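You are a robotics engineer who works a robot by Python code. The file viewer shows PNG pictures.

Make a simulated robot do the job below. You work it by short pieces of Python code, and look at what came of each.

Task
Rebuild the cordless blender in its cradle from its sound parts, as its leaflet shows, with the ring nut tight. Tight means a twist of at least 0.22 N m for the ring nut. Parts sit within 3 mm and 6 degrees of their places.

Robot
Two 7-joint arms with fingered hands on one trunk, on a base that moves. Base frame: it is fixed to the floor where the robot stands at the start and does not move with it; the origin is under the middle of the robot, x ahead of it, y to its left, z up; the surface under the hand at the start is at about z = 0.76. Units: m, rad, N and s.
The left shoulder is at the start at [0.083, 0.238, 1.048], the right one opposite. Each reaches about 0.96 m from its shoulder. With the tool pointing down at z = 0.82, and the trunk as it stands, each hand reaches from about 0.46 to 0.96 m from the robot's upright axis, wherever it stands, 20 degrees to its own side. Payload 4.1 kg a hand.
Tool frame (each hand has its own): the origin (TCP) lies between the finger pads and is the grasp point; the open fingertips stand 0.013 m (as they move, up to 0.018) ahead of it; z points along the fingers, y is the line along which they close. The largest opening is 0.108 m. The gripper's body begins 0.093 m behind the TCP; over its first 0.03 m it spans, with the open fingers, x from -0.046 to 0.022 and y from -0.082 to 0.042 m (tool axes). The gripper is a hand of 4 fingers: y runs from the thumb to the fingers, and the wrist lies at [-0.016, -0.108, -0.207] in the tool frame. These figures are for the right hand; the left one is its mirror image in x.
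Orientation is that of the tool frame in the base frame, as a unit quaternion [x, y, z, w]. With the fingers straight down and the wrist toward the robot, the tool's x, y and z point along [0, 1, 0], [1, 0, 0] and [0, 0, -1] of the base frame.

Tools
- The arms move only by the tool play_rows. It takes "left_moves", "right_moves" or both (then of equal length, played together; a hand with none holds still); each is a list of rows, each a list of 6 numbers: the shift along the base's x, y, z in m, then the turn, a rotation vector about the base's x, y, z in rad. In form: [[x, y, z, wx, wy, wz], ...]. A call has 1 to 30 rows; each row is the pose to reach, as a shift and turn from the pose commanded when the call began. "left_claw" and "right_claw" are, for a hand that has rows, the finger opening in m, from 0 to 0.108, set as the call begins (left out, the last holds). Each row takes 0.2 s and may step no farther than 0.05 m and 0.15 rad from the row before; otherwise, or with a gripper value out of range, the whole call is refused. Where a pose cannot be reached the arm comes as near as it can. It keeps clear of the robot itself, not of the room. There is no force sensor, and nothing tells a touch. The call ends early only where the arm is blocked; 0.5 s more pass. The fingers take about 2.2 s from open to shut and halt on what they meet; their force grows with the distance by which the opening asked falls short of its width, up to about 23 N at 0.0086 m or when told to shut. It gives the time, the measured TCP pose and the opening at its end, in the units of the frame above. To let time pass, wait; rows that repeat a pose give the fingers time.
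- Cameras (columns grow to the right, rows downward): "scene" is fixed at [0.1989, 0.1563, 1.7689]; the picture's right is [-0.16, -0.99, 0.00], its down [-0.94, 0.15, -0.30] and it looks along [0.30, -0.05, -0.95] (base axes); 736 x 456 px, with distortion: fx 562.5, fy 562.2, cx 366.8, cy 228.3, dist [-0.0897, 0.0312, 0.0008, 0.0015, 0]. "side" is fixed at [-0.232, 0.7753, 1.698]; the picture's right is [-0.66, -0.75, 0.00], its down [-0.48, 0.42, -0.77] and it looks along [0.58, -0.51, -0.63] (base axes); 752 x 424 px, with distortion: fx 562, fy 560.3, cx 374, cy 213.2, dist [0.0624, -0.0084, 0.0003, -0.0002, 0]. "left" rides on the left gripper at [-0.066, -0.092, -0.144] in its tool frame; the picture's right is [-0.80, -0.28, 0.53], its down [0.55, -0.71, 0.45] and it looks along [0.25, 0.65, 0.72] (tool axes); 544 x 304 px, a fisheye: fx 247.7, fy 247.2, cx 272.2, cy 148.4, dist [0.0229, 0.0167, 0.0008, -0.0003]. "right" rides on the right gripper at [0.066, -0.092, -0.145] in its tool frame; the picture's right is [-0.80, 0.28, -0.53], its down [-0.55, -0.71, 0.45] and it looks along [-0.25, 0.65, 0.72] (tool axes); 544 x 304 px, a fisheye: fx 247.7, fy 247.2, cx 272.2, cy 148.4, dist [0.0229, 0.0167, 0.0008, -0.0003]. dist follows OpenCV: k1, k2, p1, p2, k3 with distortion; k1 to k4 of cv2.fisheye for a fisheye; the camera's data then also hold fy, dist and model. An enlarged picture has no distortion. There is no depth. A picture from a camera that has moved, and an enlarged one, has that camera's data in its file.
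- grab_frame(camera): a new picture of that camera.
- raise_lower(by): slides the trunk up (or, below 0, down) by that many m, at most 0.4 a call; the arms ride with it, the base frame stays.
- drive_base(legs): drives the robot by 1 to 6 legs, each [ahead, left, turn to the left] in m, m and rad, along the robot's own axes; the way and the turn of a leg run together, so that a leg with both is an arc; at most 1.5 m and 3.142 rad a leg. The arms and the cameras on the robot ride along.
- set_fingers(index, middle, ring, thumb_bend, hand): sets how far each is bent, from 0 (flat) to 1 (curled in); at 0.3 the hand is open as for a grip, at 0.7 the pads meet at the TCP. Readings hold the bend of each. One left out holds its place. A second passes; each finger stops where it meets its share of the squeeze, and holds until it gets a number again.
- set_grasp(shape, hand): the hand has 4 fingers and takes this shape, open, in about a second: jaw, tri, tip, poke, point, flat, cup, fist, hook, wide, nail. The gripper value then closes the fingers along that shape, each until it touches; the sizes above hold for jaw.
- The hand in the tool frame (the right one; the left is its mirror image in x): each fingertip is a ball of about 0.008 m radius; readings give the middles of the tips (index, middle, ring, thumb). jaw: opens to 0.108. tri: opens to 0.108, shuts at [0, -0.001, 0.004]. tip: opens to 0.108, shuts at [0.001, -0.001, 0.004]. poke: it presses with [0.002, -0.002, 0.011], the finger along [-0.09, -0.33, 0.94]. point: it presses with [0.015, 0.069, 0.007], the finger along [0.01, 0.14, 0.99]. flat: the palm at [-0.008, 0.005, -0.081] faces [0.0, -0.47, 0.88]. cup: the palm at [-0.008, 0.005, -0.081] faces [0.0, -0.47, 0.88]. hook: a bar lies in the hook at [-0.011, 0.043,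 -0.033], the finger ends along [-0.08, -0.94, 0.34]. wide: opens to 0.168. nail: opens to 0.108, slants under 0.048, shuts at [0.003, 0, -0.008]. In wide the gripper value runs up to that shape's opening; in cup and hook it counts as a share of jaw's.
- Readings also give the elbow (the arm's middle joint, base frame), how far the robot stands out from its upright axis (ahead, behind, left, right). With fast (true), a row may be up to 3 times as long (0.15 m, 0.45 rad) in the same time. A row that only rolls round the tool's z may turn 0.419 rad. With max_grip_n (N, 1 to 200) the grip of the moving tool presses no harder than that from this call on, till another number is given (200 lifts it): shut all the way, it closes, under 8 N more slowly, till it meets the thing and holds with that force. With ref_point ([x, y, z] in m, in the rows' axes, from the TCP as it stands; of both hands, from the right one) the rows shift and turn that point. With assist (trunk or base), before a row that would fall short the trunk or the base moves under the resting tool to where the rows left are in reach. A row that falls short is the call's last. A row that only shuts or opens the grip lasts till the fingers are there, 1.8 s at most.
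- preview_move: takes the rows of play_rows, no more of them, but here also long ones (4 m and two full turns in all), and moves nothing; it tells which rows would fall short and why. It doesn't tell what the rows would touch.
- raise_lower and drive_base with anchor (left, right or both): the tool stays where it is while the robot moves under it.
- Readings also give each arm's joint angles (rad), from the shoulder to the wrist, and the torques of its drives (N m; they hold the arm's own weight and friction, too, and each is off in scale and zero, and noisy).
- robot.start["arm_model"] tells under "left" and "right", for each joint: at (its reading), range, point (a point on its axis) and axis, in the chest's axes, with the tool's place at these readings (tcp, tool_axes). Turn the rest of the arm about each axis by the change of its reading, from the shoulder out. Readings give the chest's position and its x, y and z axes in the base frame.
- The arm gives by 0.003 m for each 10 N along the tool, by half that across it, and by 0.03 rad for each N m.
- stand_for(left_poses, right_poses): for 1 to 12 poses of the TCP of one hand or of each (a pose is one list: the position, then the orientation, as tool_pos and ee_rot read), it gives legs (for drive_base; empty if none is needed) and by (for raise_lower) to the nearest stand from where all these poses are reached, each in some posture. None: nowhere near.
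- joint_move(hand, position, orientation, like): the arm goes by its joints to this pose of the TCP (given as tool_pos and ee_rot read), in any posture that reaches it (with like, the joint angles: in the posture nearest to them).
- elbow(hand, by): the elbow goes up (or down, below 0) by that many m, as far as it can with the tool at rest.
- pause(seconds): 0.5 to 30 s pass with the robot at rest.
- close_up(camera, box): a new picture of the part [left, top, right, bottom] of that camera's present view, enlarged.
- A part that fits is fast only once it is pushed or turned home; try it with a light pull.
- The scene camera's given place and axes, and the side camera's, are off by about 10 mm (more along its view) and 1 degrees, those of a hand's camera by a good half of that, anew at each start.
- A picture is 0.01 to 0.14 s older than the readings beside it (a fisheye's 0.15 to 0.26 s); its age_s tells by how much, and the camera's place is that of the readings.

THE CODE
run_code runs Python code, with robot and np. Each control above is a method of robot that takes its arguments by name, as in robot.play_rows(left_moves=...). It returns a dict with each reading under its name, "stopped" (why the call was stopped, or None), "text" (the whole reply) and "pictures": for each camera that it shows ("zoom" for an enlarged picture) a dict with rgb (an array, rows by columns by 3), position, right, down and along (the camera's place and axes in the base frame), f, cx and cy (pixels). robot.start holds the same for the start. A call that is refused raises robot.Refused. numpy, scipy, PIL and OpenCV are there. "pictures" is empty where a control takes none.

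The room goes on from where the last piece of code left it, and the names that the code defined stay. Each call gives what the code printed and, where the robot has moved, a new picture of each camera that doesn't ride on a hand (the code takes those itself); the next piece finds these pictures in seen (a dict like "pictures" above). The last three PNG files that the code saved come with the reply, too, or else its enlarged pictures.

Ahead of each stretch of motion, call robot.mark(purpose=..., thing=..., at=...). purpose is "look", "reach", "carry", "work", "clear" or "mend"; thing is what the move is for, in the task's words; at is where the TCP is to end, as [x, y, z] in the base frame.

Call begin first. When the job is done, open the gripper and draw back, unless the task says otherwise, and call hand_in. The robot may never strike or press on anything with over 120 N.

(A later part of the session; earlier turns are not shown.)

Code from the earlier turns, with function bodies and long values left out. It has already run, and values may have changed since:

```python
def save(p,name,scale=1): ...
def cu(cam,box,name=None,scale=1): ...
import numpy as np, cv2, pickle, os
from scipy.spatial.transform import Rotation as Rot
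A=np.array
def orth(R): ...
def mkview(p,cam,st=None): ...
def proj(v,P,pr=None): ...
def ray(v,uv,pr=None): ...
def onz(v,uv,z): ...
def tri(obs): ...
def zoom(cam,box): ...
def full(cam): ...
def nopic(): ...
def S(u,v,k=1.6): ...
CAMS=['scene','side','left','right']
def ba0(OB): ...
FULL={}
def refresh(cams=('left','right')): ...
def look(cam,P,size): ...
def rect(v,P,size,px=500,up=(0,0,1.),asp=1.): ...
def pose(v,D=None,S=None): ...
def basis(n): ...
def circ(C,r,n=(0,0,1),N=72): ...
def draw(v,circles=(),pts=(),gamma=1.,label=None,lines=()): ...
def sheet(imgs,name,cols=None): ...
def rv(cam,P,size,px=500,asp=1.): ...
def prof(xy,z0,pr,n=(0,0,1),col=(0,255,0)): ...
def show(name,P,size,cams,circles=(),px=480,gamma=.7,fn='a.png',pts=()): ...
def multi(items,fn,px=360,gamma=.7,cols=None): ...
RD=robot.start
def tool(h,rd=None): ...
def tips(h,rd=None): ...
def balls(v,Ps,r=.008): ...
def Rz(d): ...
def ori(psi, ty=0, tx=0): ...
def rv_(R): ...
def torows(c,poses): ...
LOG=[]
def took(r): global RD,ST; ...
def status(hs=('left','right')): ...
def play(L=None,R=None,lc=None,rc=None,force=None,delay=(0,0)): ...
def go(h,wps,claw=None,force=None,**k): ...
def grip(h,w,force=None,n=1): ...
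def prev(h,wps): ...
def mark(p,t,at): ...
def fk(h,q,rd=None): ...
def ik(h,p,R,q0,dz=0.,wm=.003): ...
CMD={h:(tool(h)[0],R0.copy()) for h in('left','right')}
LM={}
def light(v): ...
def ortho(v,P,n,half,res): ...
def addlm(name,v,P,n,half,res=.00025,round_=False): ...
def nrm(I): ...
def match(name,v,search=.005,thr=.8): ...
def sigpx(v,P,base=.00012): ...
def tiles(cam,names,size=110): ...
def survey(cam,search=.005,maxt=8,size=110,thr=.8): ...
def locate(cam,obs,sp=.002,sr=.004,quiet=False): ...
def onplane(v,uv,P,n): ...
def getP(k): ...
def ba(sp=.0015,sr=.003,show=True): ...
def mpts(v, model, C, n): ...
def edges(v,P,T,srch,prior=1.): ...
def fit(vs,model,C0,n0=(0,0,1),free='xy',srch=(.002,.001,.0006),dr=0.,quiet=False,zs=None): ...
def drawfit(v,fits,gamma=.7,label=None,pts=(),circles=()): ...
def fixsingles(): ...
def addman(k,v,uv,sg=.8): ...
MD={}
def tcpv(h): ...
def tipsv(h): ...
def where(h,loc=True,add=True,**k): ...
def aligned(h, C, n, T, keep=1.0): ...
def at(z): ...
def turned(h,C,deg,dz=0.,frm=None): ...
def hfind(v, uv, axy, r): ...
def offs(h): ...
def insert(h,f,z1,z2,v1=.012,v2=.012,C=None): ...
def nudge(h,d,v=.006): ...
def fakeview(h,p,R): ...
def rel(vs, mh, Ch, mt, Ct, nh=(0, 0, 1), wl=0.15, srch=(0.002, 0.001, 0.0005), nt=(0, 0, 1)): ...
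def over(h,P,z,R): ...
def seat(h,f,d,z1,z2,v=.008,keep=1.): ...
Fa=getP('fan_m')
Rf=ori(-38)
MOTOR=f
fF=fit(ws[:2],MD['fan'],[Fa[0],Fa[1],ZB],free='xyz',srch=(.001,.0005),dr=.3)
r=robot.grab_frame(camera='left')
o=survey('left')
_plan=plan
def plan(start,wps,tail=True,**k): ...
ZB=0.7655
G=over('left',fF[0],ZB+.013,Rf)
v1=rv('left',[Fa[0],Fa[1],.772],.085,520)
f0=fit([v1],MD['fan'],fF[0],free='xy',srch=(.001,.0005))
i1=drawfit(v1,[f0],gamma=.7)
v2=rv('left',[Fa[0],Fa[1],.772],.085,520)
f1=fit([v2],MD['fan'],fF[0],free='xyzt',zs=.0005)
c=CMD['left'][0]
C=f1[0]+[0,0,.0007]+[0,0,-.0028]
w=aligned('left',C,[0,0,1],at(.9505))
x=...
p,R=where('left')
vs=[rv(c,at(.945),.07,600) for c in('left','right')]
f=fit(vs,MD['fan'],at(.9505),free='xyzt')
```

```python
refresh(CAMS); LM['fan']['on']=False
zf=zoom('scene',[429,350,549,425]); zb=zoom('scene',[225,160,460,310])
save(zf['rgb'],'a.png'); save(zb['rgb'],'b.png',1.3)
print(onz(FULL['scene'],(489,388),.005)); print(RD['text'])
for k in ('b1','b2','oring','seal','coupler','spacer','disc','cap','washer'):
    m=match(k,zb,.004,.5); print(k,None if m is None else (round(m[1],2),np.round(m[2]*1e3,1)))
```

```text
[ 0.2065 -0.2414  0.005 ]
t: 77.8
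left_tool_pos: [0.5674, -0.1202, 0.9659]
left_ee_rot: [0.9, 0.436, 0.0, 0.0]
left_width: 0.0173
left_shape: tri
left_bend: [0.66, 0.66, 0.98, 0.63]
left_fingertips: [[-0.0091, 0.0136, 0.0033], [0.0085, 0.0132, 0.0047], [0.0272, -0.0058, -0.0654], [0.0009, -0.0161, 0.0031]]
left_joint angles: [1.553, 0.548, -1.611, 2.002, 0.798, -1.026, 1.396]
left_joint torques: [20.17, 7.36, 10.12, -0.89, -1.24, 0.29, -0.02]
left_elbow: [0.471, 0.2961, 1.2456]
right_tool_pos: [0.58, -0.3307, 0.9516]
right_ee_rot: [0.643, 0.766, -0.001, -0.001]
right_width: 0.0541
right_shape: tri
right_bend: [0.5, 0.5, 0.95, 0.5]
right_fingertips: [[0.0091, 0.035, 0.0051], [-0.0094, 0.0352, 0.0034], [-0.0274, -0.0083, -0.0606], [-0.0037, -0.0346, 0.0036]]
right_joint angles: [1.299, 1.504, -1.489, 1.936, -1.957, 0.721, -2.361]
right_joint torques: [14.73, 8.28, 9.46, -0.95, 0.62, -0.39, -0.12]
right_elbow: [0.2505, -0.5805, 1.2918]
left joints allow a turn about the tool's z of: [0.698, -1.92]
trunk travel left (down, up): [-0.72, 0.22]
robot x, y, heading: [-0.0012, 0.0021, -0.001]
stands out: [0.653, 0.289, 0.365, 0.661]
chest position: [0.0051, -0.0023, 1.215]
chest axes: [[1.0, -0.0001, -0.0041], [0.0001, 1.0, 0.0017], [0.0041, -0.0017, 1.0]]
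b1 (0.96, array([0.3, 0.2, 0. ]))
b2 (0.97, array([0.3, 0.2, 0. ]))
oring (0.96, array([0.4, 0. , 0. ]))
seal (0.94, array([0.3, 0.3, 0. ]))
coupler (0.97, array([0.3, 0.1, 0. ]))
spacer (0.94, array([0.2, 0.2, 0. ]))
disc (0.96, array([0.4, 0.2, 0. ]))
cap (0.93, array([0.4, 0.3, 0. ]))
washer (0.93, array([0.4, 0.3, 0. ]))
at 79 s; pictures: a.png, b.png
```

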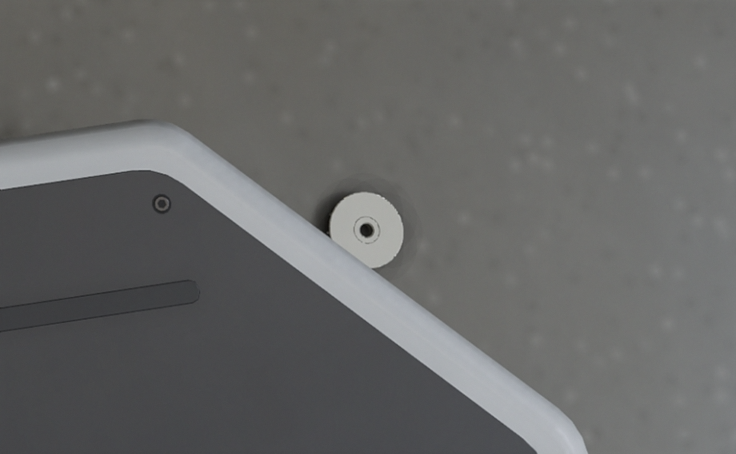

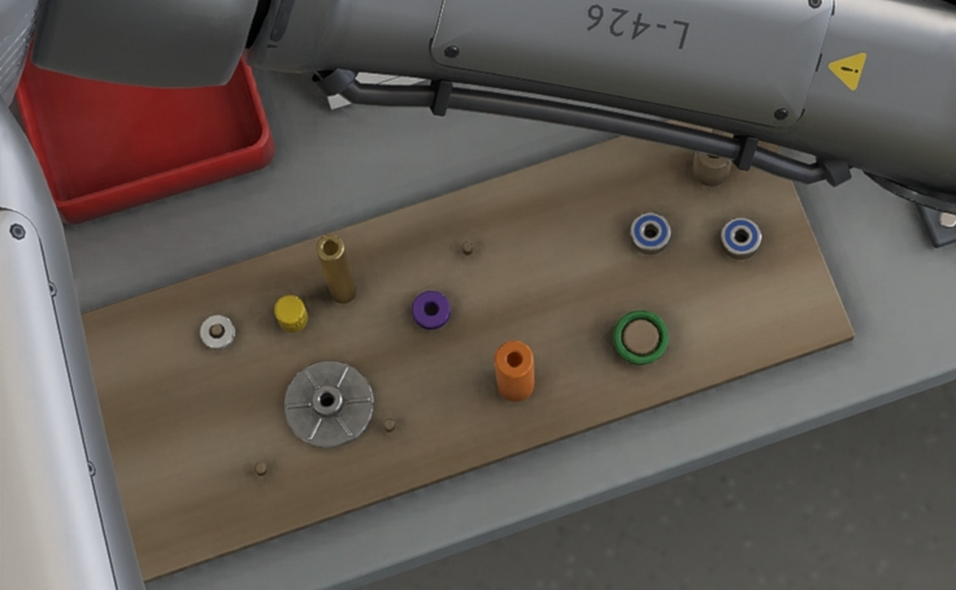

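```python
fs=FULL['scene']; fd=FULL['side']
print('table front',[onz(fs,u,.76).round(2).tolist() for u in((60,392),(240,343),(500,243),(645,190))])
print('table2 edge',[onz(fs,u,.76).round(2).tolist() for u in((572,5),(640,128),(735,300))],[onz(fd,u,.76).round(2).tolist() for u in((407,97),(560,160))])
print('feet',[onz(fs,u,0.).round(2).tolist() for u in((575,333),(522,268),(130,398))],[onz(fd,u,0.).round(2).tolist() for u in((543,352),(477,327))])
FAN=A([.2065,-.2414,0.])
for psi in(-20,-40):
    print(robot.stand_for(right_poses=[[FAN[0],FAN[1],.012]+list(Rot.from_matrix(ori(psi)).as_quat()),[FAN[0],FAN[1],.15]+list(Rot.from_matrix(ori(psi)).as_quat())])['text'])
q0=A(RD['right_joint angles'])
for b,dz in(((-.36,.12),-.70),((-.36,.12),-.55),((-.42,.1),-.65),((-.36,.05),-.65)):
    for psi in(-60,-30,0):
        q,e,m=ik('right',FAN+[-b[0],-b[1],.012],ori(psi),q0,dz); J=fk('right',q)[2]+[b[0],b[1],dz]
        print(b,dz,psi,'%.3f %.2f'%(e,m),'elbow',J[3].round(2),'wrist',J[5].round(2))
a=zoom('side',[440,60,752,424]); save(a['rgb'],'a.png',1.3); save(FULL['right']['rgb'],'b.png',1.5)
```

```text
table front [[0.3, 0.67, 0.76], [0.34, 0.35, 0.76], [0.46, -0.15, 0.76], [0.52, -0.46, 0.76]]
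table2 edge [[0.97, -0.43, 0.76], [0.66, -0.49, 0.76], [0.29, -0.56, 0.76]] [[1.04, -0.49, 0.76], [0.46, -0.56, 0.76]]
feet [[0.33, -0.55, 0.0], [0.56, -0.43, 0.0], [0.32, 0.85, 0.0]] [[0.32, -0.53, 0.0], [0.56, -0.43, 0.0]]
legs: [[0.0, 0.15, 0.0]]
by: -0.5
legs: [[-0.075, 0.15, 0.0]]
by: -0.5
(-0.36, 0.12) -0.7 -60 0.000 0.53 elbow [ 0.03 -0.35  0.47] wrist [ 0.14 -0.16  0.22]
(-0.36, 0.12) -0.7 -30 0.000 0.25 elbow [-0.01 -0.4   0.47] wrist [ 0.1  -0.2   0.22]
(-0.36, 0.12) -0.7 0 0.000 0.34 elbow [-0.12 -0.45  0.39] wrist [ 0.1  -0.26  0.22]
(-0.36, 0.12) -0.55 -60 0.000 0.49 elbow [ 0.04 -0.28  0.51] wrist [ 0.14 -0.16  0.22]
(-0.36, 0.12) -0.55 -30 0.000 0.12 elbow [ 0.03 -0.31  0.52] wrist [ 0.1  -0.2   0.22]
(-0.36, 0.12) -0.55 0 0.000 0.22 elbow [-0.13 -0.38  0.43] wrist [ 0.1  -0.26  0.22]
(-0.42, 0.1) -0.65 -60 0.000 0.60 elbow [-0.   -0.31  0.48] wrist [ 0.14 -0.16  0.22]
(-0.42, 0.1) -0.65 -30 0.000 0.33 elbow [-0.02 -0.35  0.49] wrist [ 0.1  -0.2   0.22]
(-0.42, 0.1) -0.65 0 0.000 0.36 elbow [-0.11 -0.42  0.43] wrist [ 0.1  -0.26  0.22]
(-0.36, 0.05) -0.65 -60 0.000 0.55 elbow [ 0.07 -0.35  0.48] wrist [ 0.14 -0.16  0.22]
(-0.36, 0.05) -0.65 -30 0.000 0.24 elbow [ 0.05 -0.39  0.49] wrist [ 0.1  -0.2   0.22]
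(-0.36, 0.05) -0.65 0 0.000 0.16 elbow [-0.1  -0.48  0.38] wrist [ 0.1  -0.26  0.22]
at 79 s; pictures: scene, side, a.png, b.png
```

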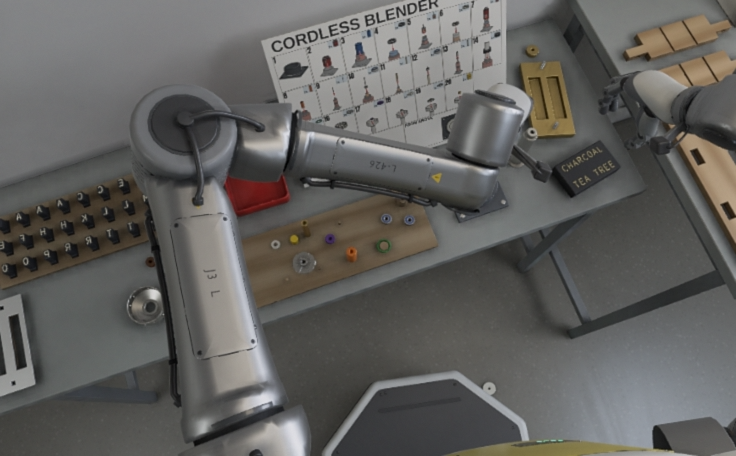

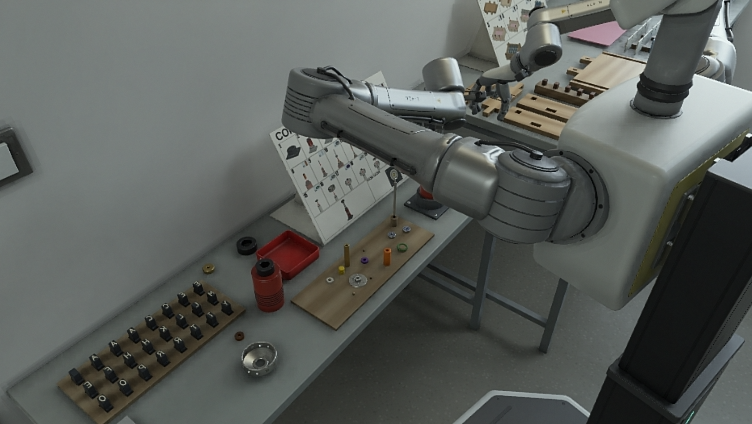

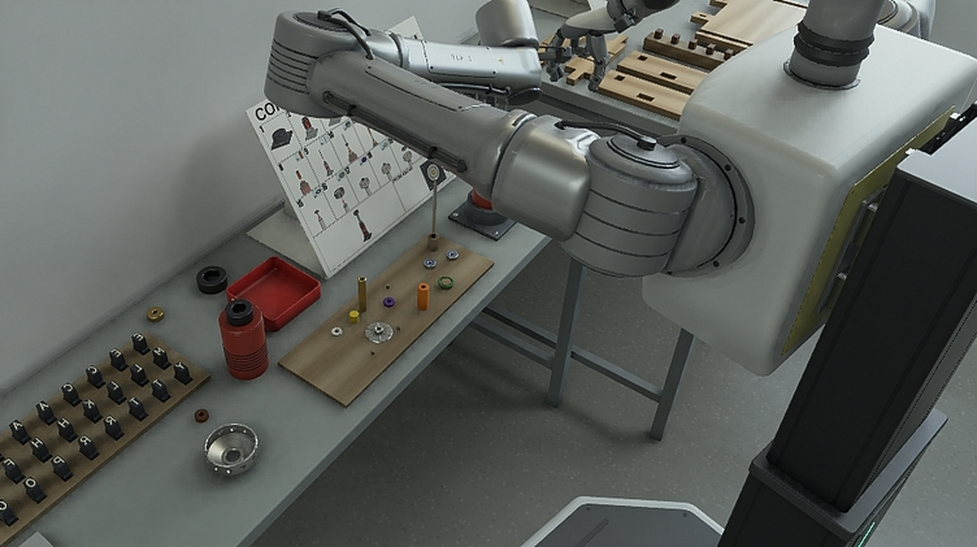

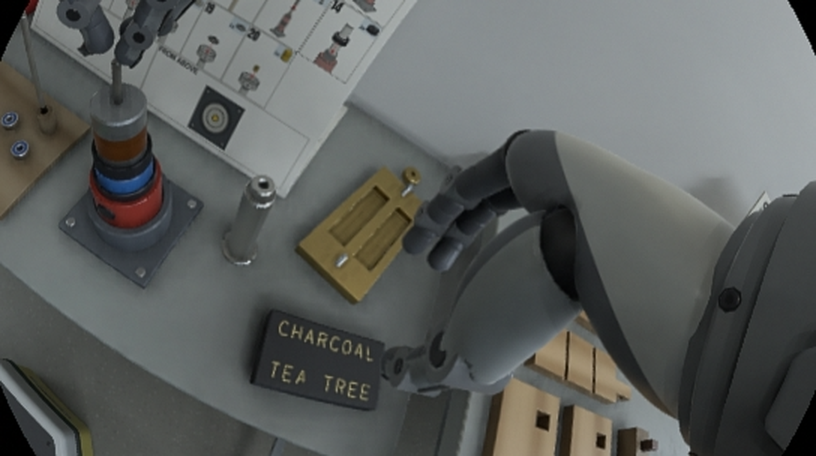

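```python
mark('mend','fan',CMD['left'][0]+[-.02,.10,.06])
c=CMD['left'][0]
go('left',[(c+[0,0,.04],Rf),(c+[-.02,.10,.06],Rf)],claw=.052,tail=False)
def resync(hs=('left','right'),dyaw=0.):
    for h in hs: CMD[h]=(tool(h)[0],Rz(np.degrees(dyaw))@CMD[h][1])
h0=RD['robot x, y, heading'][2]; t0=RD['t']
mark('mend','fan',CMD['right'][0]+[-.38,.10,0])
took(robot.drive_base(legs=[[-.38,.10,0.]])); print(RD['t']-t0,RD['robot x, y, heading'])
resync(dyaw=RD['robot x, y, heading'][2]-h0); status()
refresh(); sheet([FULL['left']['rgb'],FULL['right']['rgb']],'a.png')
```

```text
2.9000000000000057 [-0.376, 0.1013, -0.002]
left pos [0.1653 0.0799 1.0269] err mm [0. 0. 0.] rot err deg [-0.05 -0.15 -0.25] w 0.0514 q [ 1.6   0.86 -1.58  2.26  0.88 -1.02  1.34]
right pos [ 0.1972 -0.2317  0.953 ] err mm [0. 0. 0.] rot err deg [-0.09  0.07 -0.13] w 0.0541 q [ 1.3   1.5  -1.49  1.94 -1.96  0.72 -2.36]
at 83 s; pictures: scene, side, a.png
```

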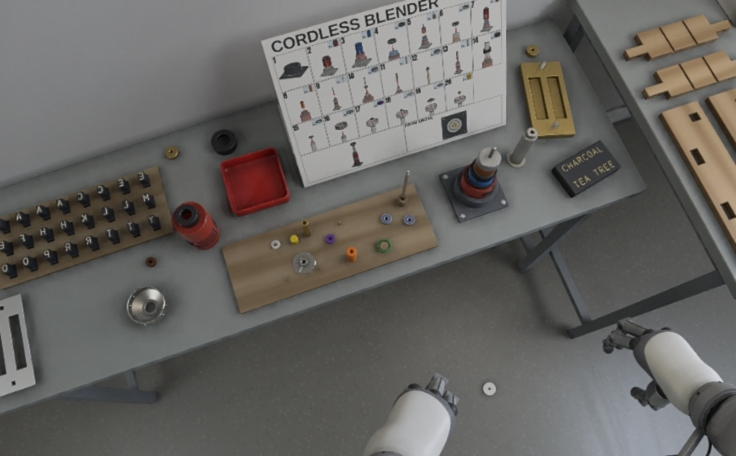

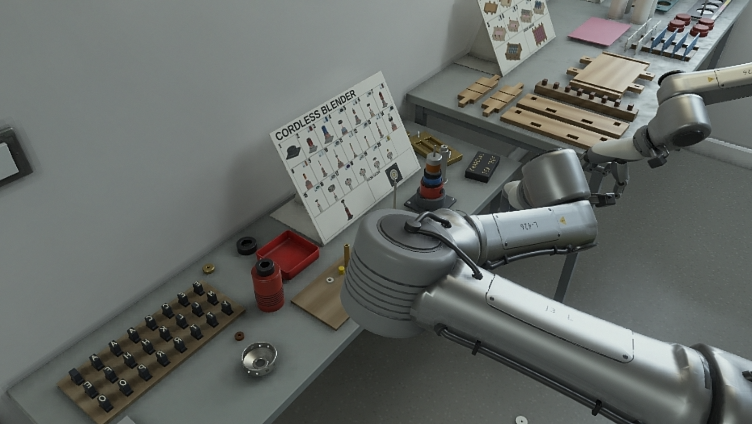

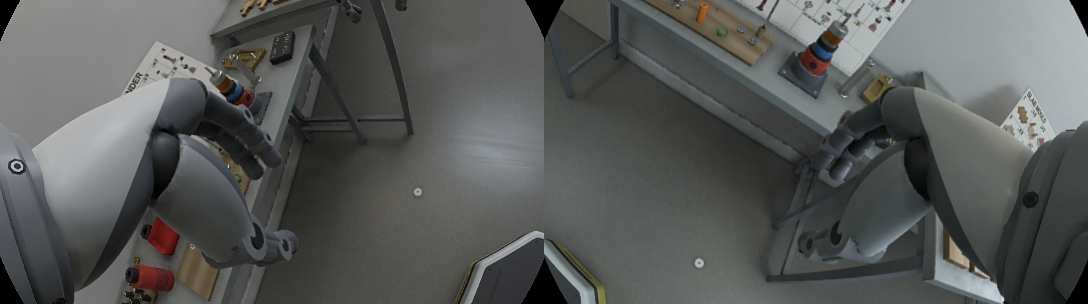

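```python
print(RD['left_elbow'],RD['right_elbow'],RD['stands out'])
refresh(CAMS); KEEP={}
for k,P,s in (('housing',[.548,.4,.82],.15),('guard',[.423,.5,.775],.09),('nut',[.731,.347,.77],.07),('tube',[.62,-.215,.82],.14),('shaft',[.558,.022,.84],.17),('motor',at(.9),.12)):
    KEEP[k]=[rv(c,P,s,600) for c in('scene','side')]
zf=[rv(c,[FAN[0],FAN[1],.008],.08,400) for c in CAMS]
MD['fanup']=[('c',19,9.5,'all'),('c',3.35,9.5,'all')]
fU=fit([zf[0],zf[2],zf[3]],MD['fanup'],FAN,free='xy',srch=(.004,.002,.001)); 
sheet([drawfit(v,[fU]) for v in zf if v is not None],'a.png')
mark('mend','fan',CMD['right'][0]+[0,0,-.62])
took(robot.raise_lower(by=-.4)); took(robot.raise_lower(by=-.22)); resync(); status(); print(RD['trunk travel left (down, up)'])
took(robot.set_grasp(shape='nail',hand='right')); print(RD['right_width'],RD['right_fingertips'],RD['right_bend'])
refresh(); sheet([FULL['left']['rgb'],FULL['right']['rgb']],'b.png')
```

```text
[0.053, 0.4943, 1.2973] [-0.1301, -0.4772, 1.2937] [0.652, 0.289, 0.47, 0.66]
fit [ 0.2044 -0.2414 -0.    ] tilt deg [ 0. -0.] ['scene 97%', 'left 22%', 'right 17%'] 
left pos [0.1669 0.0809 0.4065] err mm [0. 0. 0.] rot err deg [ 0.    0.   -0.25] w 0.0514 q [ 1.59  0.85 -1.58  2.26  0.88 -1.01  1.34]
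right pos [ 0.1972 -0.2318  0.3328] err mm [0. 0. 0.] rot err deg [-0.09  0.07 -0.04] w 0.0541 q [ 1.29  1.5  -1.48  1.93 -1.96  0.72 -2.37]
[-0.102, 0.838]
0.1005 [[-0.0011, 0.0613, 0.0036], [-0.0085, -0.0043, -0.049], [-0.0274, -0.0083, -0.0606], [-0.0067, -0.0603, 0.0017]] [0.31, 0.92, 0.95, 0.3]
at 95 s; pictures: scene, side, a.png, b.png
```

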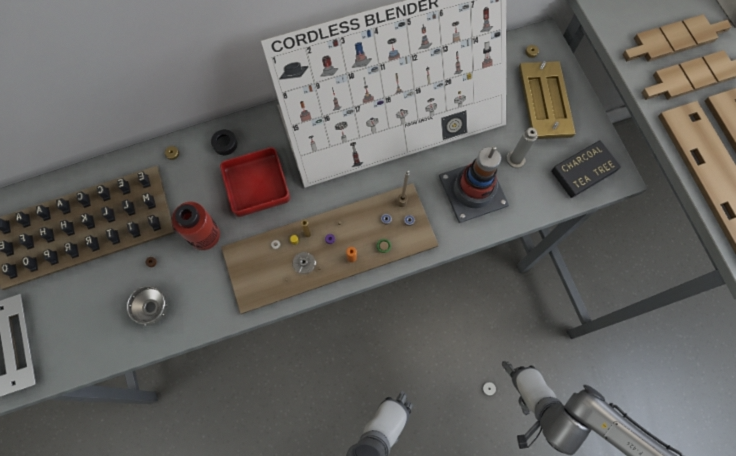

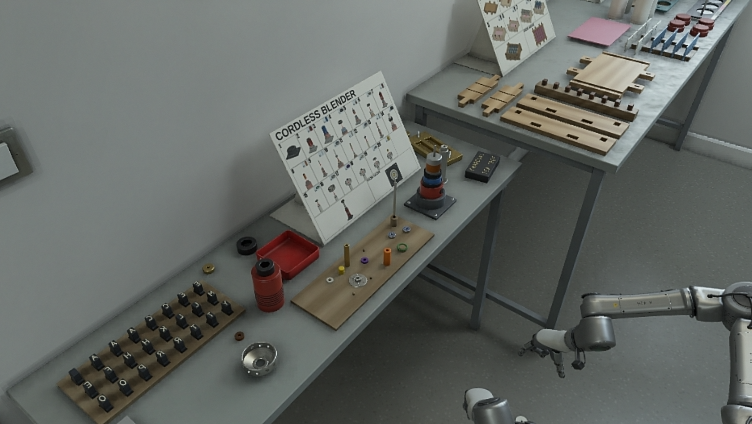

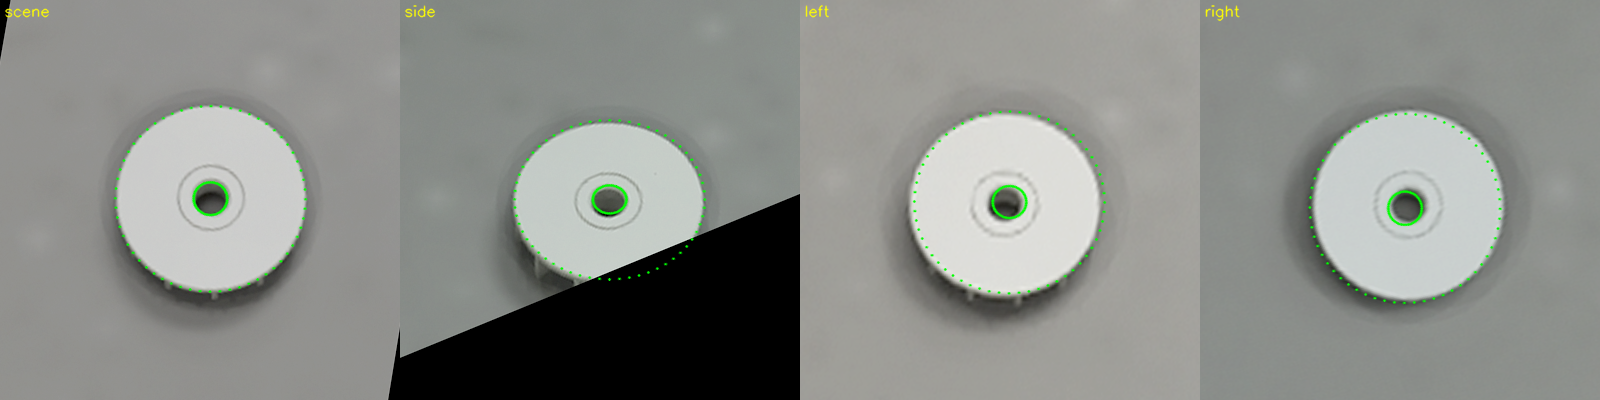

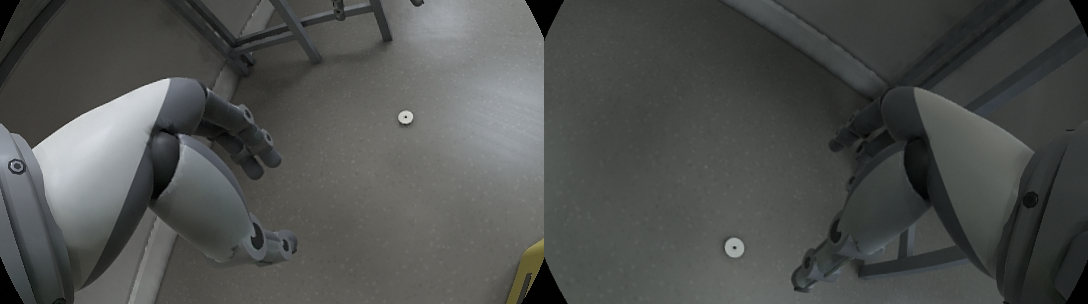

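```python
FAN=fU[0].copy(); Rn=ori(0)
w=[([FAN[0],FAN[1],.09],Rn),([FAN[0],FAN[1]-.001,.035],Rn)]
prev('right',w); mark('mend','fan',w[-1][0])
go('right',w,claw=.047); status(['right']); print(RD['right_fingertips'],RD['right_bend'])
refresh(); p,R=where('right',loc=False); T=tipsv('right')[[0,3]]
vs=[rv(c,[FAN[0],FAN[1],.025],.11,520) for c in('right','left','side')]
f=fit(vs[:1],MD['fanup'],FAN,free='xyz',srch=(.004,.002,.001,.0005))
sheet([drawfit(v,[f],circles=balls(v,T),gamma=.6) for v in vs if v is not None],'a.png')
```

```text
every row is in reach
right fingertips at the last pose, as now bent (base frame): [[0.266, -0.242, 0.032], [0.201, -0.252, 0.085], [0.197, -0.269, 0.095], [0.144, -0.249, 0.033]]
right pos [ 0.2061 -0.2431  0.0354] err mm [ 1.7 -0.7  0.4] rot err deg [ 0.08 -0.08  0.16] w 0.0488 q [ 0.83  1.07 -1.45  1.53 -2.66  0.59 -1.82]
[[0.0007, 0.0309, -0.0071], [-0.0098, -0.0039, -0.0509], [-0.0267, -0.0084, -0.0585], [-0.0027, -0.0322, -0.0084]] [0.58, 0.93, 0.95, 0.3]
right vis [ 0.204  -0.2418  0.0343] vis-cmd [-0.4  0.6 -0.7] [ 0.18 -0.08  0.02] read-cmd [ 1.7 -0.7  0.4] [ 0.08 -0.08  0.16] w 0.0488
fit [ 0.2046 -0.2409 -0.0002] tilt deg [-0.  0.] ['right 84%']
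at 100 s; pictures: scene, side, a.png
```

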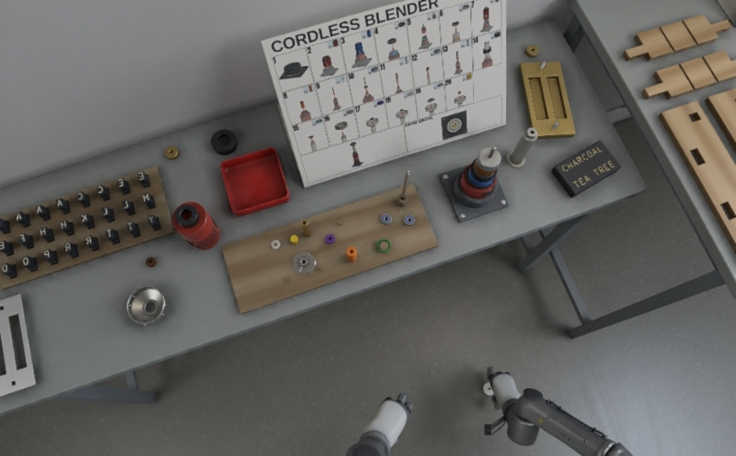

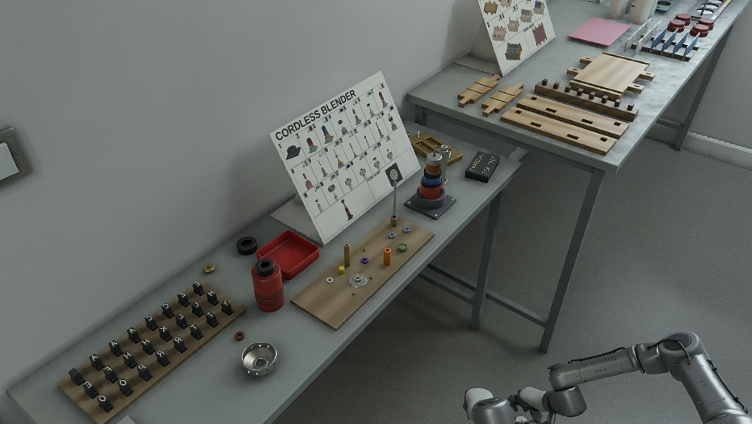

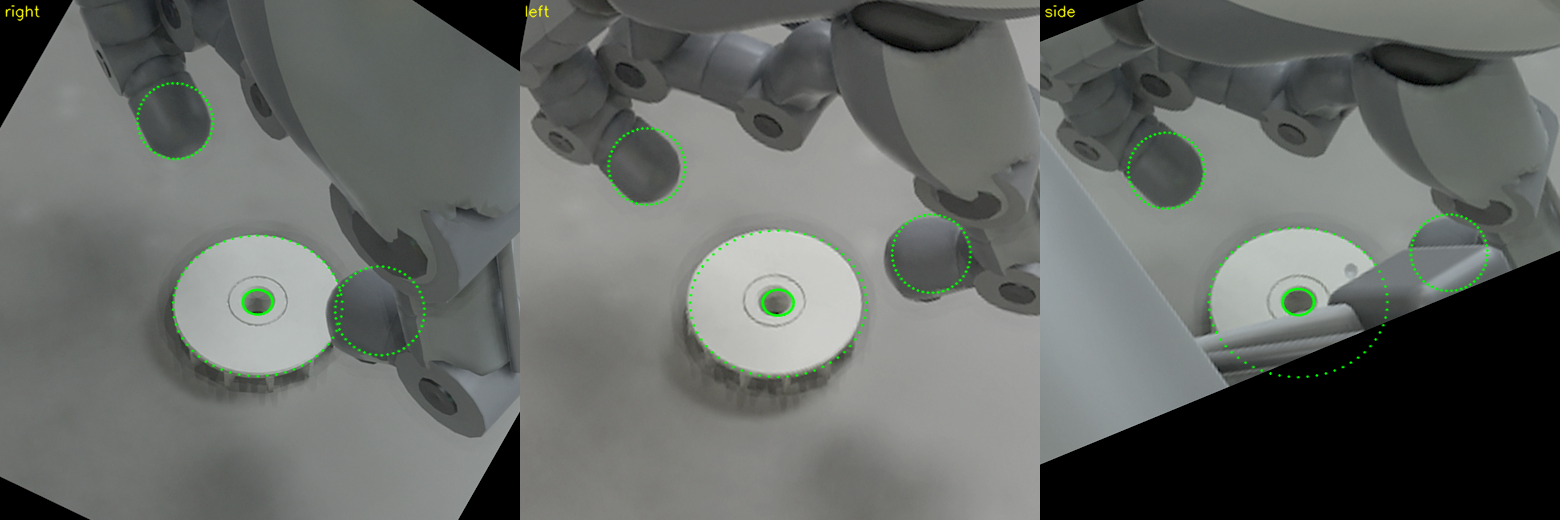

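```python
G=A([.2049,-.2399,-.0003])-offs('right'); mark('mend','fan',G); t0=A(RD['right_joint torques'])
go('right',[(G+[0,0,.02],Rn),(G,Rn)],v=.01,blend=.005); print(A(RD['right_joint torques'])-t0)
def inhand(h,model,C0,size=.075,px=450,free='xyzt',n0=(0,0,1),srch=(.002,.001,.0005),label=None):
    p,R=where(h,loc=False); v=rv(h,A(C0)+[0,0,.005],size,px); f=fit([v],model,C0,n0,free=free,srch=srch)
    print('   in tool mm',np.round(R.T@(f[0]-p)*1e3,1),'axis',np.round(np.degrees((R.T@f[1])[:2]),1),'tips',RD[h+'_fingertips'][0],RD[h+'_fingertips'][3])
    return f,drawfit(v,[f],gamma=.7,label=label)
f0,i0=inhand('right',MD['fanup'],FAN,free='xyz')
grip('right',0,force=5,n=7)
f1,i1=inhand('right',MD['fanup'],f0[0])
go('right',[(G+[0,0,.014],Rn)],v=.006)
f2,i2=inhand('right',MD['fanup'],f1[0]+[0,0,.011])
sheet([i0,i1,i2],'a.png')
```

```text
[-1.36 -1.04  0.12  0.99  0.13 -0.04  0.  ]
right vis [ 0.2056 -0.2398  0.0016] vis-cmd [0.3 0.7 1.2] [ 0.14 -0.08  0.08] read-cmd [0.7 1.8 1.1] [ 0.   -0.16  0.16] w 0.0486
fit [ 0.2051 -0.2406 -0.0029] tilt deg [-0. -0.] ['right 82%'] 
   in tool mm [-0.8 -0.5  4.5] axis [0.1 0.1] tips [0.0007, 0.0309, -0.0071] [-0.0027, -0.0322, -0.0084]
right vis [ 0.2046 -0.2386  0.0011] vis-cmd [-0.7  1.8  0.7] [ 0.19 -0.    0.  ] read-cmd [0.6 1.2 0.7] [ 0.16 -0.16  0.16] w 0.0331
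fit [ 0.2002 -0.2393  0.004 ] tilt deg [ 1.64 -0.22] ['right 52%'] 
   in tool mm [-0.7 -4.4 -2.9] axis [-0.   1.6] tips [0.0006, 0.0233, -0.0083] [-0.0007, -0.0263, -0.0091]
right vis [ 0.205  -0.2399  0.0131] vis-cmd [-0.3  0.6 -1.3] [ 0.16  0.01 -0.01] read-cmd [1.7 0.4 0. ] [ 0.08 -0.08  0.16] w 0.0324
fit [ 0.2024 -0.2414  0.013 ] tilt deg [-0.15  0.5 ] ['right 65%'] 
   in tool mm [-1.5 -2.5  0.1] axis [ 0.7 -0.2] tips [0.001, 0.0238, -0.0071] [-0.0009, -0.0243, -0.0086]
at 105 s; pictures: scene, side, a.png
```

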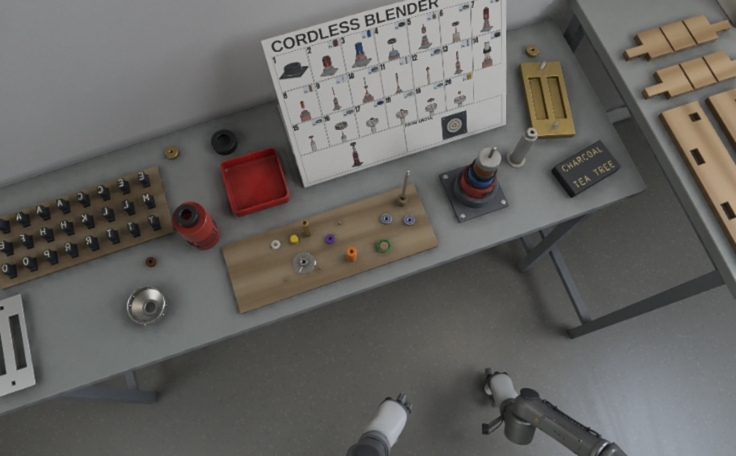

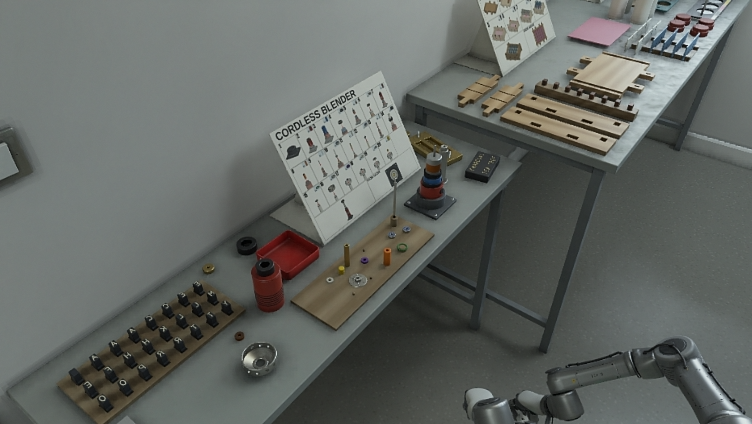

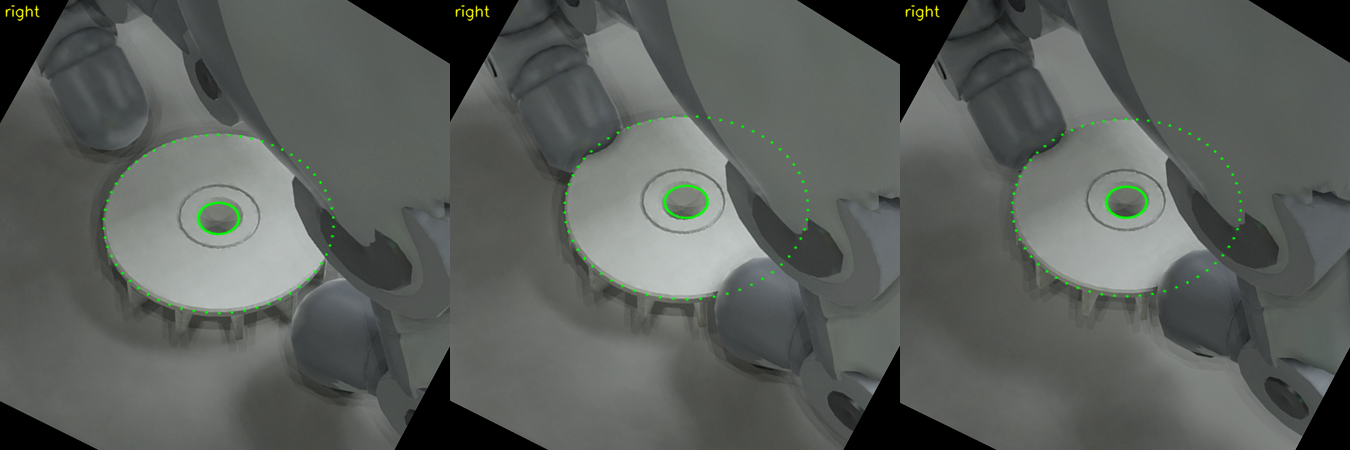

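```python
def camzoom(h,ptool,size=.07,px=450):
    refresh([h]); p,R=tcpv(h); z=look(h,p+R@A(ptool),size*1.15); return rect(z,p+R@A(ptool),size,px,up=-R[:,2])
def shiftof(a,b,c,r):
    x,y=int(c[0]),int(c[1]); T=nrm(a['rgb'][y-r:y+r,x-r:x+r].astype(np.float32)); cc=cv2.matchTemplate(nrm(b['rgb'].astype(np.float32)),T,cv2.TM_CCOEFF_NORMED); j,i=np.unravel_index(cc.argmax(),cc.shape)
    di=.5*(cc[j,i-1]-cc[j,i+1])/(cc[j,i-1]-2*cc[j,i]+cc[j,i+1]); dj=.5*(cc[j-1,i]-cc[j+1,i])/(cc[j-1,i]-2*cc[j,i]+cc[j+1,i])
    return np.round([i+di+r-x,j+dj+r-y],2),round(float(cc.max()),2)
a=camzoom('right',[0,0,-.007]); t0=RD['t']
took(robot.pause(seconds=2.)); b=camzoom('right',[0,0,-.007]); print(RD['t']-t0,RD['right_width'],shiftof(a,b,(225,215),45))
refresh(); p,R=tcpv('right'); l=rv('left',p+[0,0,.005],.075,450)
f=fit([b,l],MD['fanup'],f2[0],free='xyzt'); print(R.T@(f[0]-p))
sheet([draw(a,gamma=.7),drawfit(b,[f]),drawfit(l,[f],gamma=.6)],'a.png')
```

```text
2.0 0.0324 (array([0.02, 0.01]), 1.0)
fit [ 0.2012 -0.2409  0.0146] tilt deg [1.66 0.64] ['right 47%', 'left 35%'] 
[-0.0012 -0.0038 -0.0016]
at 107 s; pictures: scene, side, a.png
```

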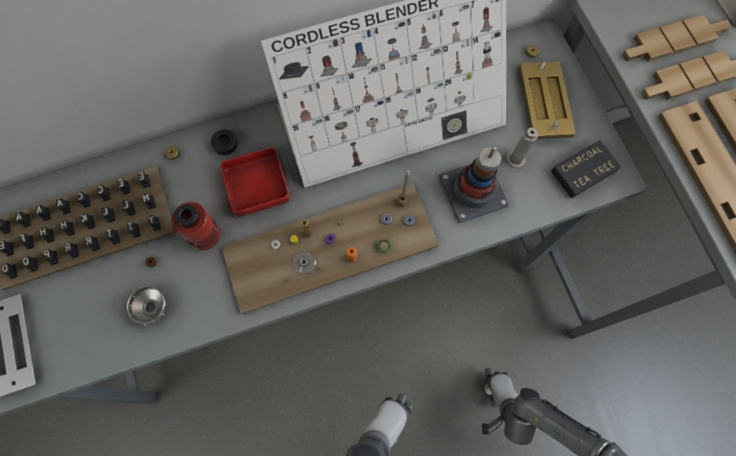

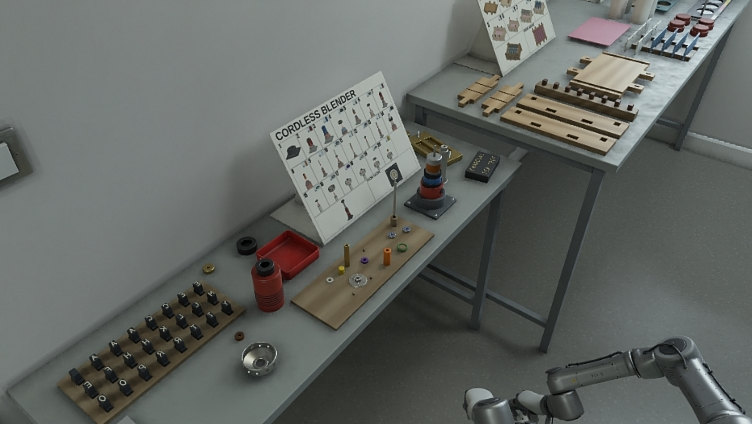

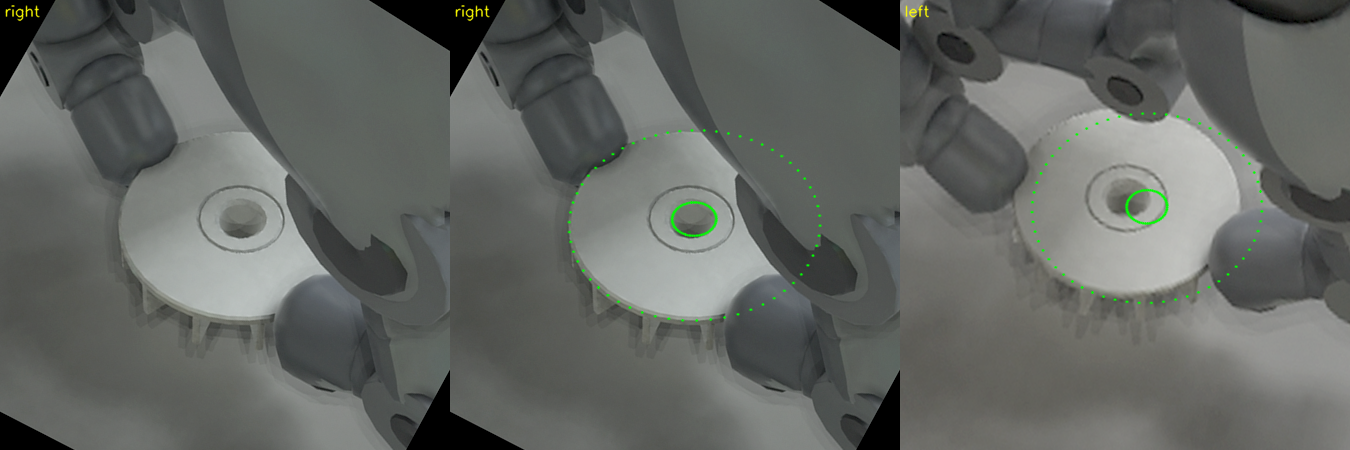

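```python
def frame(z,y):
    z=A(z,float); z/=np.linalg.norm(z); y=A(y,float); y=y-(y@z)*z; y/=np.linalg.norm(y); return np.c_[np.cross(y,z),y,z]
def roll(R,deg): return R@Rot.from_euler('z',deg,degrees=True).as_matrix()
def ikpath(h,p,R,n=6):
    q=A(RD[h+'_joint angles']); c=CMD[h]; d=rv_(R@c[1].T); worst=(0,9)
    for t in np.arange(1,n+1)/n:
        q,e,m=ik(h,c[0]+t*(A(p)-c[0]),Rot.from_rotvec(t*d).as_matrix()@c[1],q); worst=(max(worst[0],e),min(worst[1],m))
    return q,worst
for H in ([.20,.03,.22],):
  for el in (0,):
    d=A([0,np.cos(np.radians(el)),np.sin(np.radians(el))])
    for h,z in(('right',d),('left',-d)):
        for r in(-90,-60,-45,-30,0,30,45,60,90):
            R=roll(frame(z,[1,0,0]),r); q,w=ikpath(h,H,R); J=fk(h,q)[2]
            print(h,el,r,'y',R[:,1].round(2),'%.3f %.2f'%w,'wrist',J[5].round(2),'elbow',J[3].round(2),'rot %d'%np.degrees(np.linalg.norm(rv_(R@CMD[h][1].T))))
nopic()
```

```text
right 0 -90 y [0. 0. 1.] 0.000 0.12 wrist [ 0.22 -0.18  0.11] elbow [ 0.   -0.21  0.37] rot 119
right 0 -60 y [0.5  0.   0.87] 0.000 0.45 wrist [ 0.16 -0.18  0.12] elbow [-0.01 -0.28  0.39] rot 104
right 0 -45 y [0.71 0.   0.71] 0.000 0.47 wrist [ 0.13 -0.18  0.13] elbow [-0.01 -0.31  0.4 ] rot 98
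right 0 -30 y [0.87 0.   0.5 ] 0.000 0.49 wrist [ 0.11 -0.18  0.15] elbow [-0.02 -0.33  0.41] rot 93
right 0 0 y [1. 0. 0.] 0.000 0.53 wrist [ 0.09 -0.18  0.2 ] elbow [-0.03 -0.37  0.45] rot 89
right 0 30 y [ 0.87  0.   -0.5 ] 0.000 0.46 wrist [ 0.1  -0.18  0.26] elbow [-0.22 -0.28  0.24] rot 93
right 0 45 y [ 0.71  0.   -0.71] 0.000 0.60 wrist [ 0.11 -0.18  0.29] elbow [-0.18 -0.34  0.29] rot 98
right 0 60 y [ 0.5   0.   -0.87] 0.000 0.63 wrist [ 0.13 -0.18  0.31] elbow [-0.13 -0.37  0.34] rot 104
right 0 90 y [ 0.  0. -1.] 0.000 0.71 wrist [ 0.18 -0.18  0.33] elbow [-0.07 -0.38  0.39] rot 119
left 0 -90 y [ 0.  0. -1.] 0.000 0.37 wrist [0.18 0.24 0.33] elbow [-0.11  0.4   0.27] rot 143
left 0 -60 y [ 0.5   0.   -0.87] 0.000 0.34 wrist [0.13 0.24 0.31] elbow [-0.16  0.4   0.24] rot 124
left 0 -45 y [ 0.71  0.   -0.71] 0.000 0.32 wrist [0.11 0.24 0.29] elbow [-0.18  0.41  0.23] rot 116
left 0 -30 y [ 0.87  0.   -0.5 ] 0.000 0.31 wrist [0.1  0.24 0.26] elbow [-0.19  0.42  0.23] rot 108
left 0 0 y [1. 0. 0.] 0.000 0.29 wrist [0.09 0.24 0.2 ] elbow [-0.17  0.45  0.25] rot 96
left 0 30 y [0.87 0.   0.5 ] 0.000 0.28 wrist [0.11 0.24 0.15] elbow [-0.14  0.44  0.26] rot 90
left 0 45 y [0.71 0.   0.71] 0.000 0.28 wrist [0.13 0.24 0.13] elbow [-0.12  0.42  0.26] rot 90
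left 0 60 y [0.5  0.   0.87] 0.000 0.28 wrist [0.16 0.24 0.12] elbow [-0.09  0.4   0.27] rot 92
left 0 90 y [0. 0. 1.] 0.000 0.28 wrist [0.22 0.24 0.11] elbow [-0.04  0.34  0.31] rot 101
at 107 s; pictures: n.png
```

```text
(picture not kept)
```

```python
H=A([.20,.03,.27]); RR=roll(frame([0,1,0],[1,0,0]),45); RL=roll(frame([0,-1,0],[1,0,0]),45)
c=CMD['right'][0]
wr=[(c+[0,0,.06],Rn),(c+[0,.06,.17],Rot.from_rotvec(.4*rv_(RR@Rn.T)).as_matrix()@Rn),(H,RR)]
wl=[([.18,.17,.34],Rot.from_rotvec(.6*rv_(RL@CMD['left'][1].T)).as_matrix()@CMD['left'][1]),(H+[0,.06,0],RL)]
xl=plan(CMD['left'],wl,v=.03,w=.1); xr=plan(CMD['right'],wr,v=.025,w=.09,blend=.05); print(len(xl),len(xr))
n=max(len(xl),len(xr)); r=robot.preview_move(left_moves=torows(CMD['left'],xl+[xl[-1]]*(n-len(xl))),right_moves=torows(CMD['right'],xr+[xr[-1]]*(n-len(xr)))); print(r['text'])
if 'every row' in r['text']:
    mark('mend','fan',H); play(L=xl,R=xr,lc=.056); status()
    b2=camzoom('right',[0,0,-.007]); print(shiftof(a,b2,(240,215),40))
    refresh(); p,R=tcpv('right'); l=rv('left',p,.09,450)
    sheet([draw(b2,gamma=.7),draw(l,gamma=.7),FULL['left']['rgb']],'a.png')
```

```text
19 24
every row is in reach
left fingertips at the last pose, as now bent (base frame): [[0.217, 0.085, 0.299], [0.229, 0.085, 0.286], [0.213, 0.149, 0.244], [0.178, 0.087, 0.243]]
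right fingertips at the last pose, as now bent (base frame): [[0.219, 0.024, 0.254], [0.191, -0.027, 0.266], [0.177, -0.036, 0.256], [0.183, 0.022, 0.287]]
left pos [0.1999 0.0902 0.2693] err mm [-0.1  0.2 -0.7] rot err deg [-0.04 -0.18  0.11] w 0.0549 q [ 0.41  0.49 -0.97  1.44  0.34  0.74  1.21]
right pos [0.2021 0.0304 0.2706] err mm [2.1 0.4 0.6] rot err deg [-0.    0.28  0.  ] w 0.0 q [ 0.63  0.98 -1.16  1.7  -0.84  0.2  -2.24]
(array([27.57, 68.81]), 0.58)
at 112 s; pictures: scene, side, a.png
```

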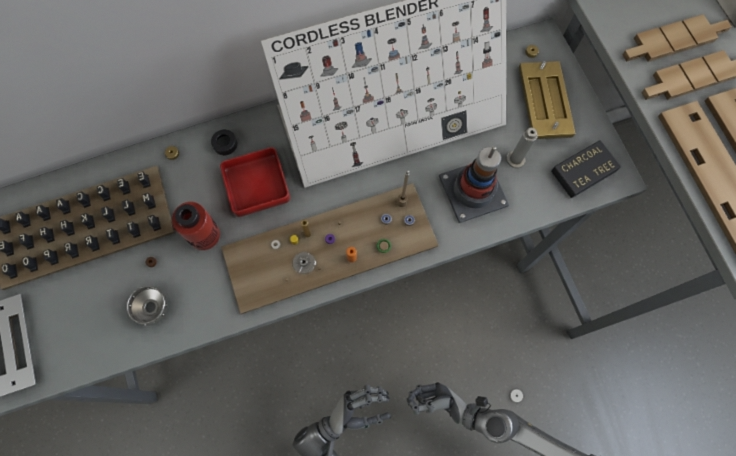

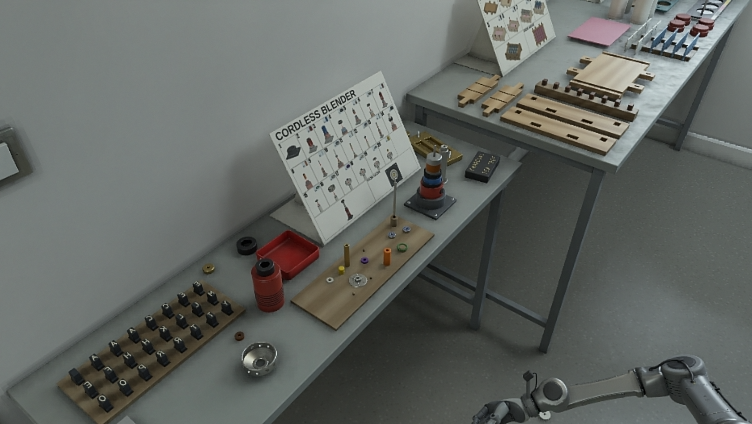

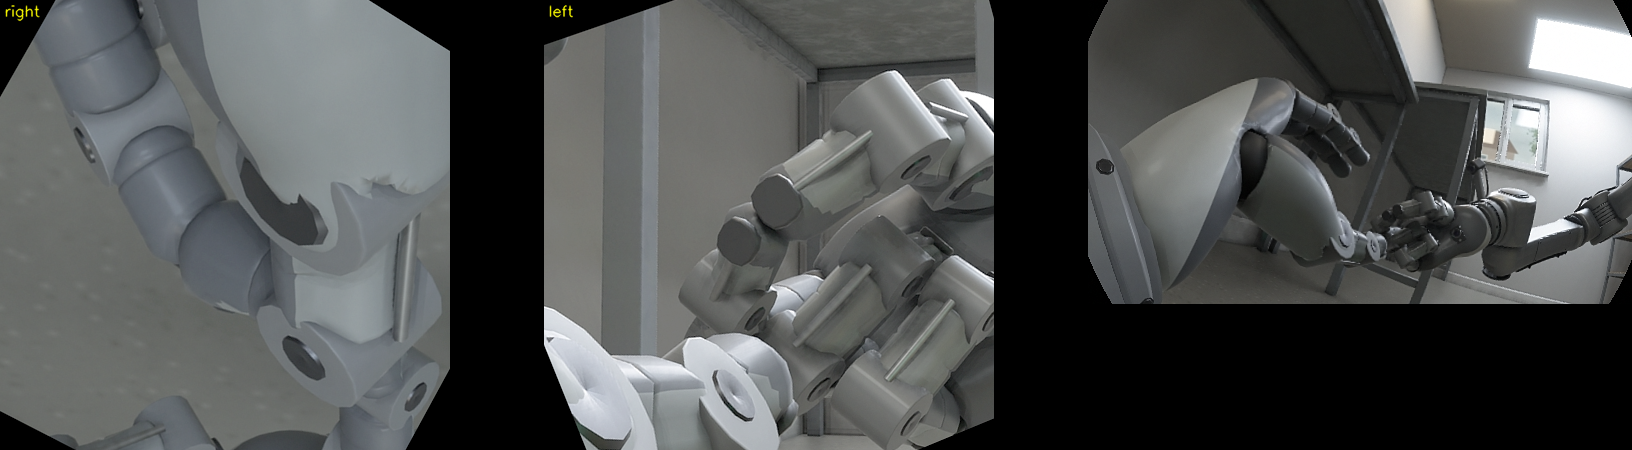

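```python
for l in LOG[-7:]: print(l['t'],l['right_width'],l['right_bend'],l['right_fingertips'])
refresh(CAMS); P=onz(FULL['scene'],(517,396),.0095); FAN=A([P[0],P[1],0]); v=rv('scene',P,.08,400)
fU=fit([v],MD['fanup'],FAN,free='xy',srch=(.004,.002,.001)); FAN=fU[0].copy()
p,R=tcpv('right'); l=rv('left',p+R@A([0,0,-.008]),.05,500); s=rv('scene',p,.1,500); s2=rv('scene',tcpv('left')[0],.1,500)
sheet([drawfit(v,[fU]),draw(l,gamma=.7),draw(s,gamma=.6),draw(s2,gamma=.6)],'a.png')
```

```text
93.0 0.1005 [0.31, 0.92, 0.95, 0.3] [[-0.0011, 0.0613, 0.0036], [-0.0085, -0.0043, -0.049], [-0.0274, -0.0083, -0.0606], [-0.0067, -0.0603, 0.0017]]
99.9 0.0488 [0.58, 0.93, 0.95, 0.3] [[0.0007, 0.0309, -0.0071], [-0.0098, -0.0039, -0.0509], [-0.0267, -0.0084, -0.0585], [-0.0027, -0.0322, -0.0084]]
101.2 0.0486 [0.58, 0.93, 0.95, 0.3] [[0.0007, 0.0309, -0.0071], [-0.0098, -0.0039, -0.0509], [-0.0267, -0.0084, -0.0585], [-0.0027, -0.0322, -0.0084]]
103.6 0.0331 [0.66, 0.97, 0.99, 0.29] [[0.0006, 0.0233, -0.0083], [-0.0102, -0.0029, -0.0574], [-0.0268, -0.0067, -0.0658], [-0.0007, -0.0263, -0.0091]]
104.8 0.0324 [0.65, 0.97, 0.99, 0.29] [[0.001, 0.0238, -0.0071], [-0.0102, -0.0029, -0.0574], [-0.0268, -0.0067, -0.0658], [-0.0009, -0.0243, -0.0086]]
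106.8 0.0324 [0.65, 0.97, 0.99, 0.29] [[0.001, 0.0238, -0.0071], [-0.0102, -0.0029, -0.0574], [-0.0268, -0.0067, -0.0658], [-0.0009, -0.0243, -0.0086]]
112.4 0.0 [0.74, 0.99, 1.0, 0.29] [[0.0043, 0.0055, -0.0071], [-0.0092, -0.0031, -0.0612], [-0.0269, -0.0053, -0.0688], [0.0032, -0.0061, -0.0091]]
fit [ 0.1717 -0.3195 -0.    ] tilt deg [ 0. -0.] ['scene 99%']
at 112 s; pictures: a.png
```

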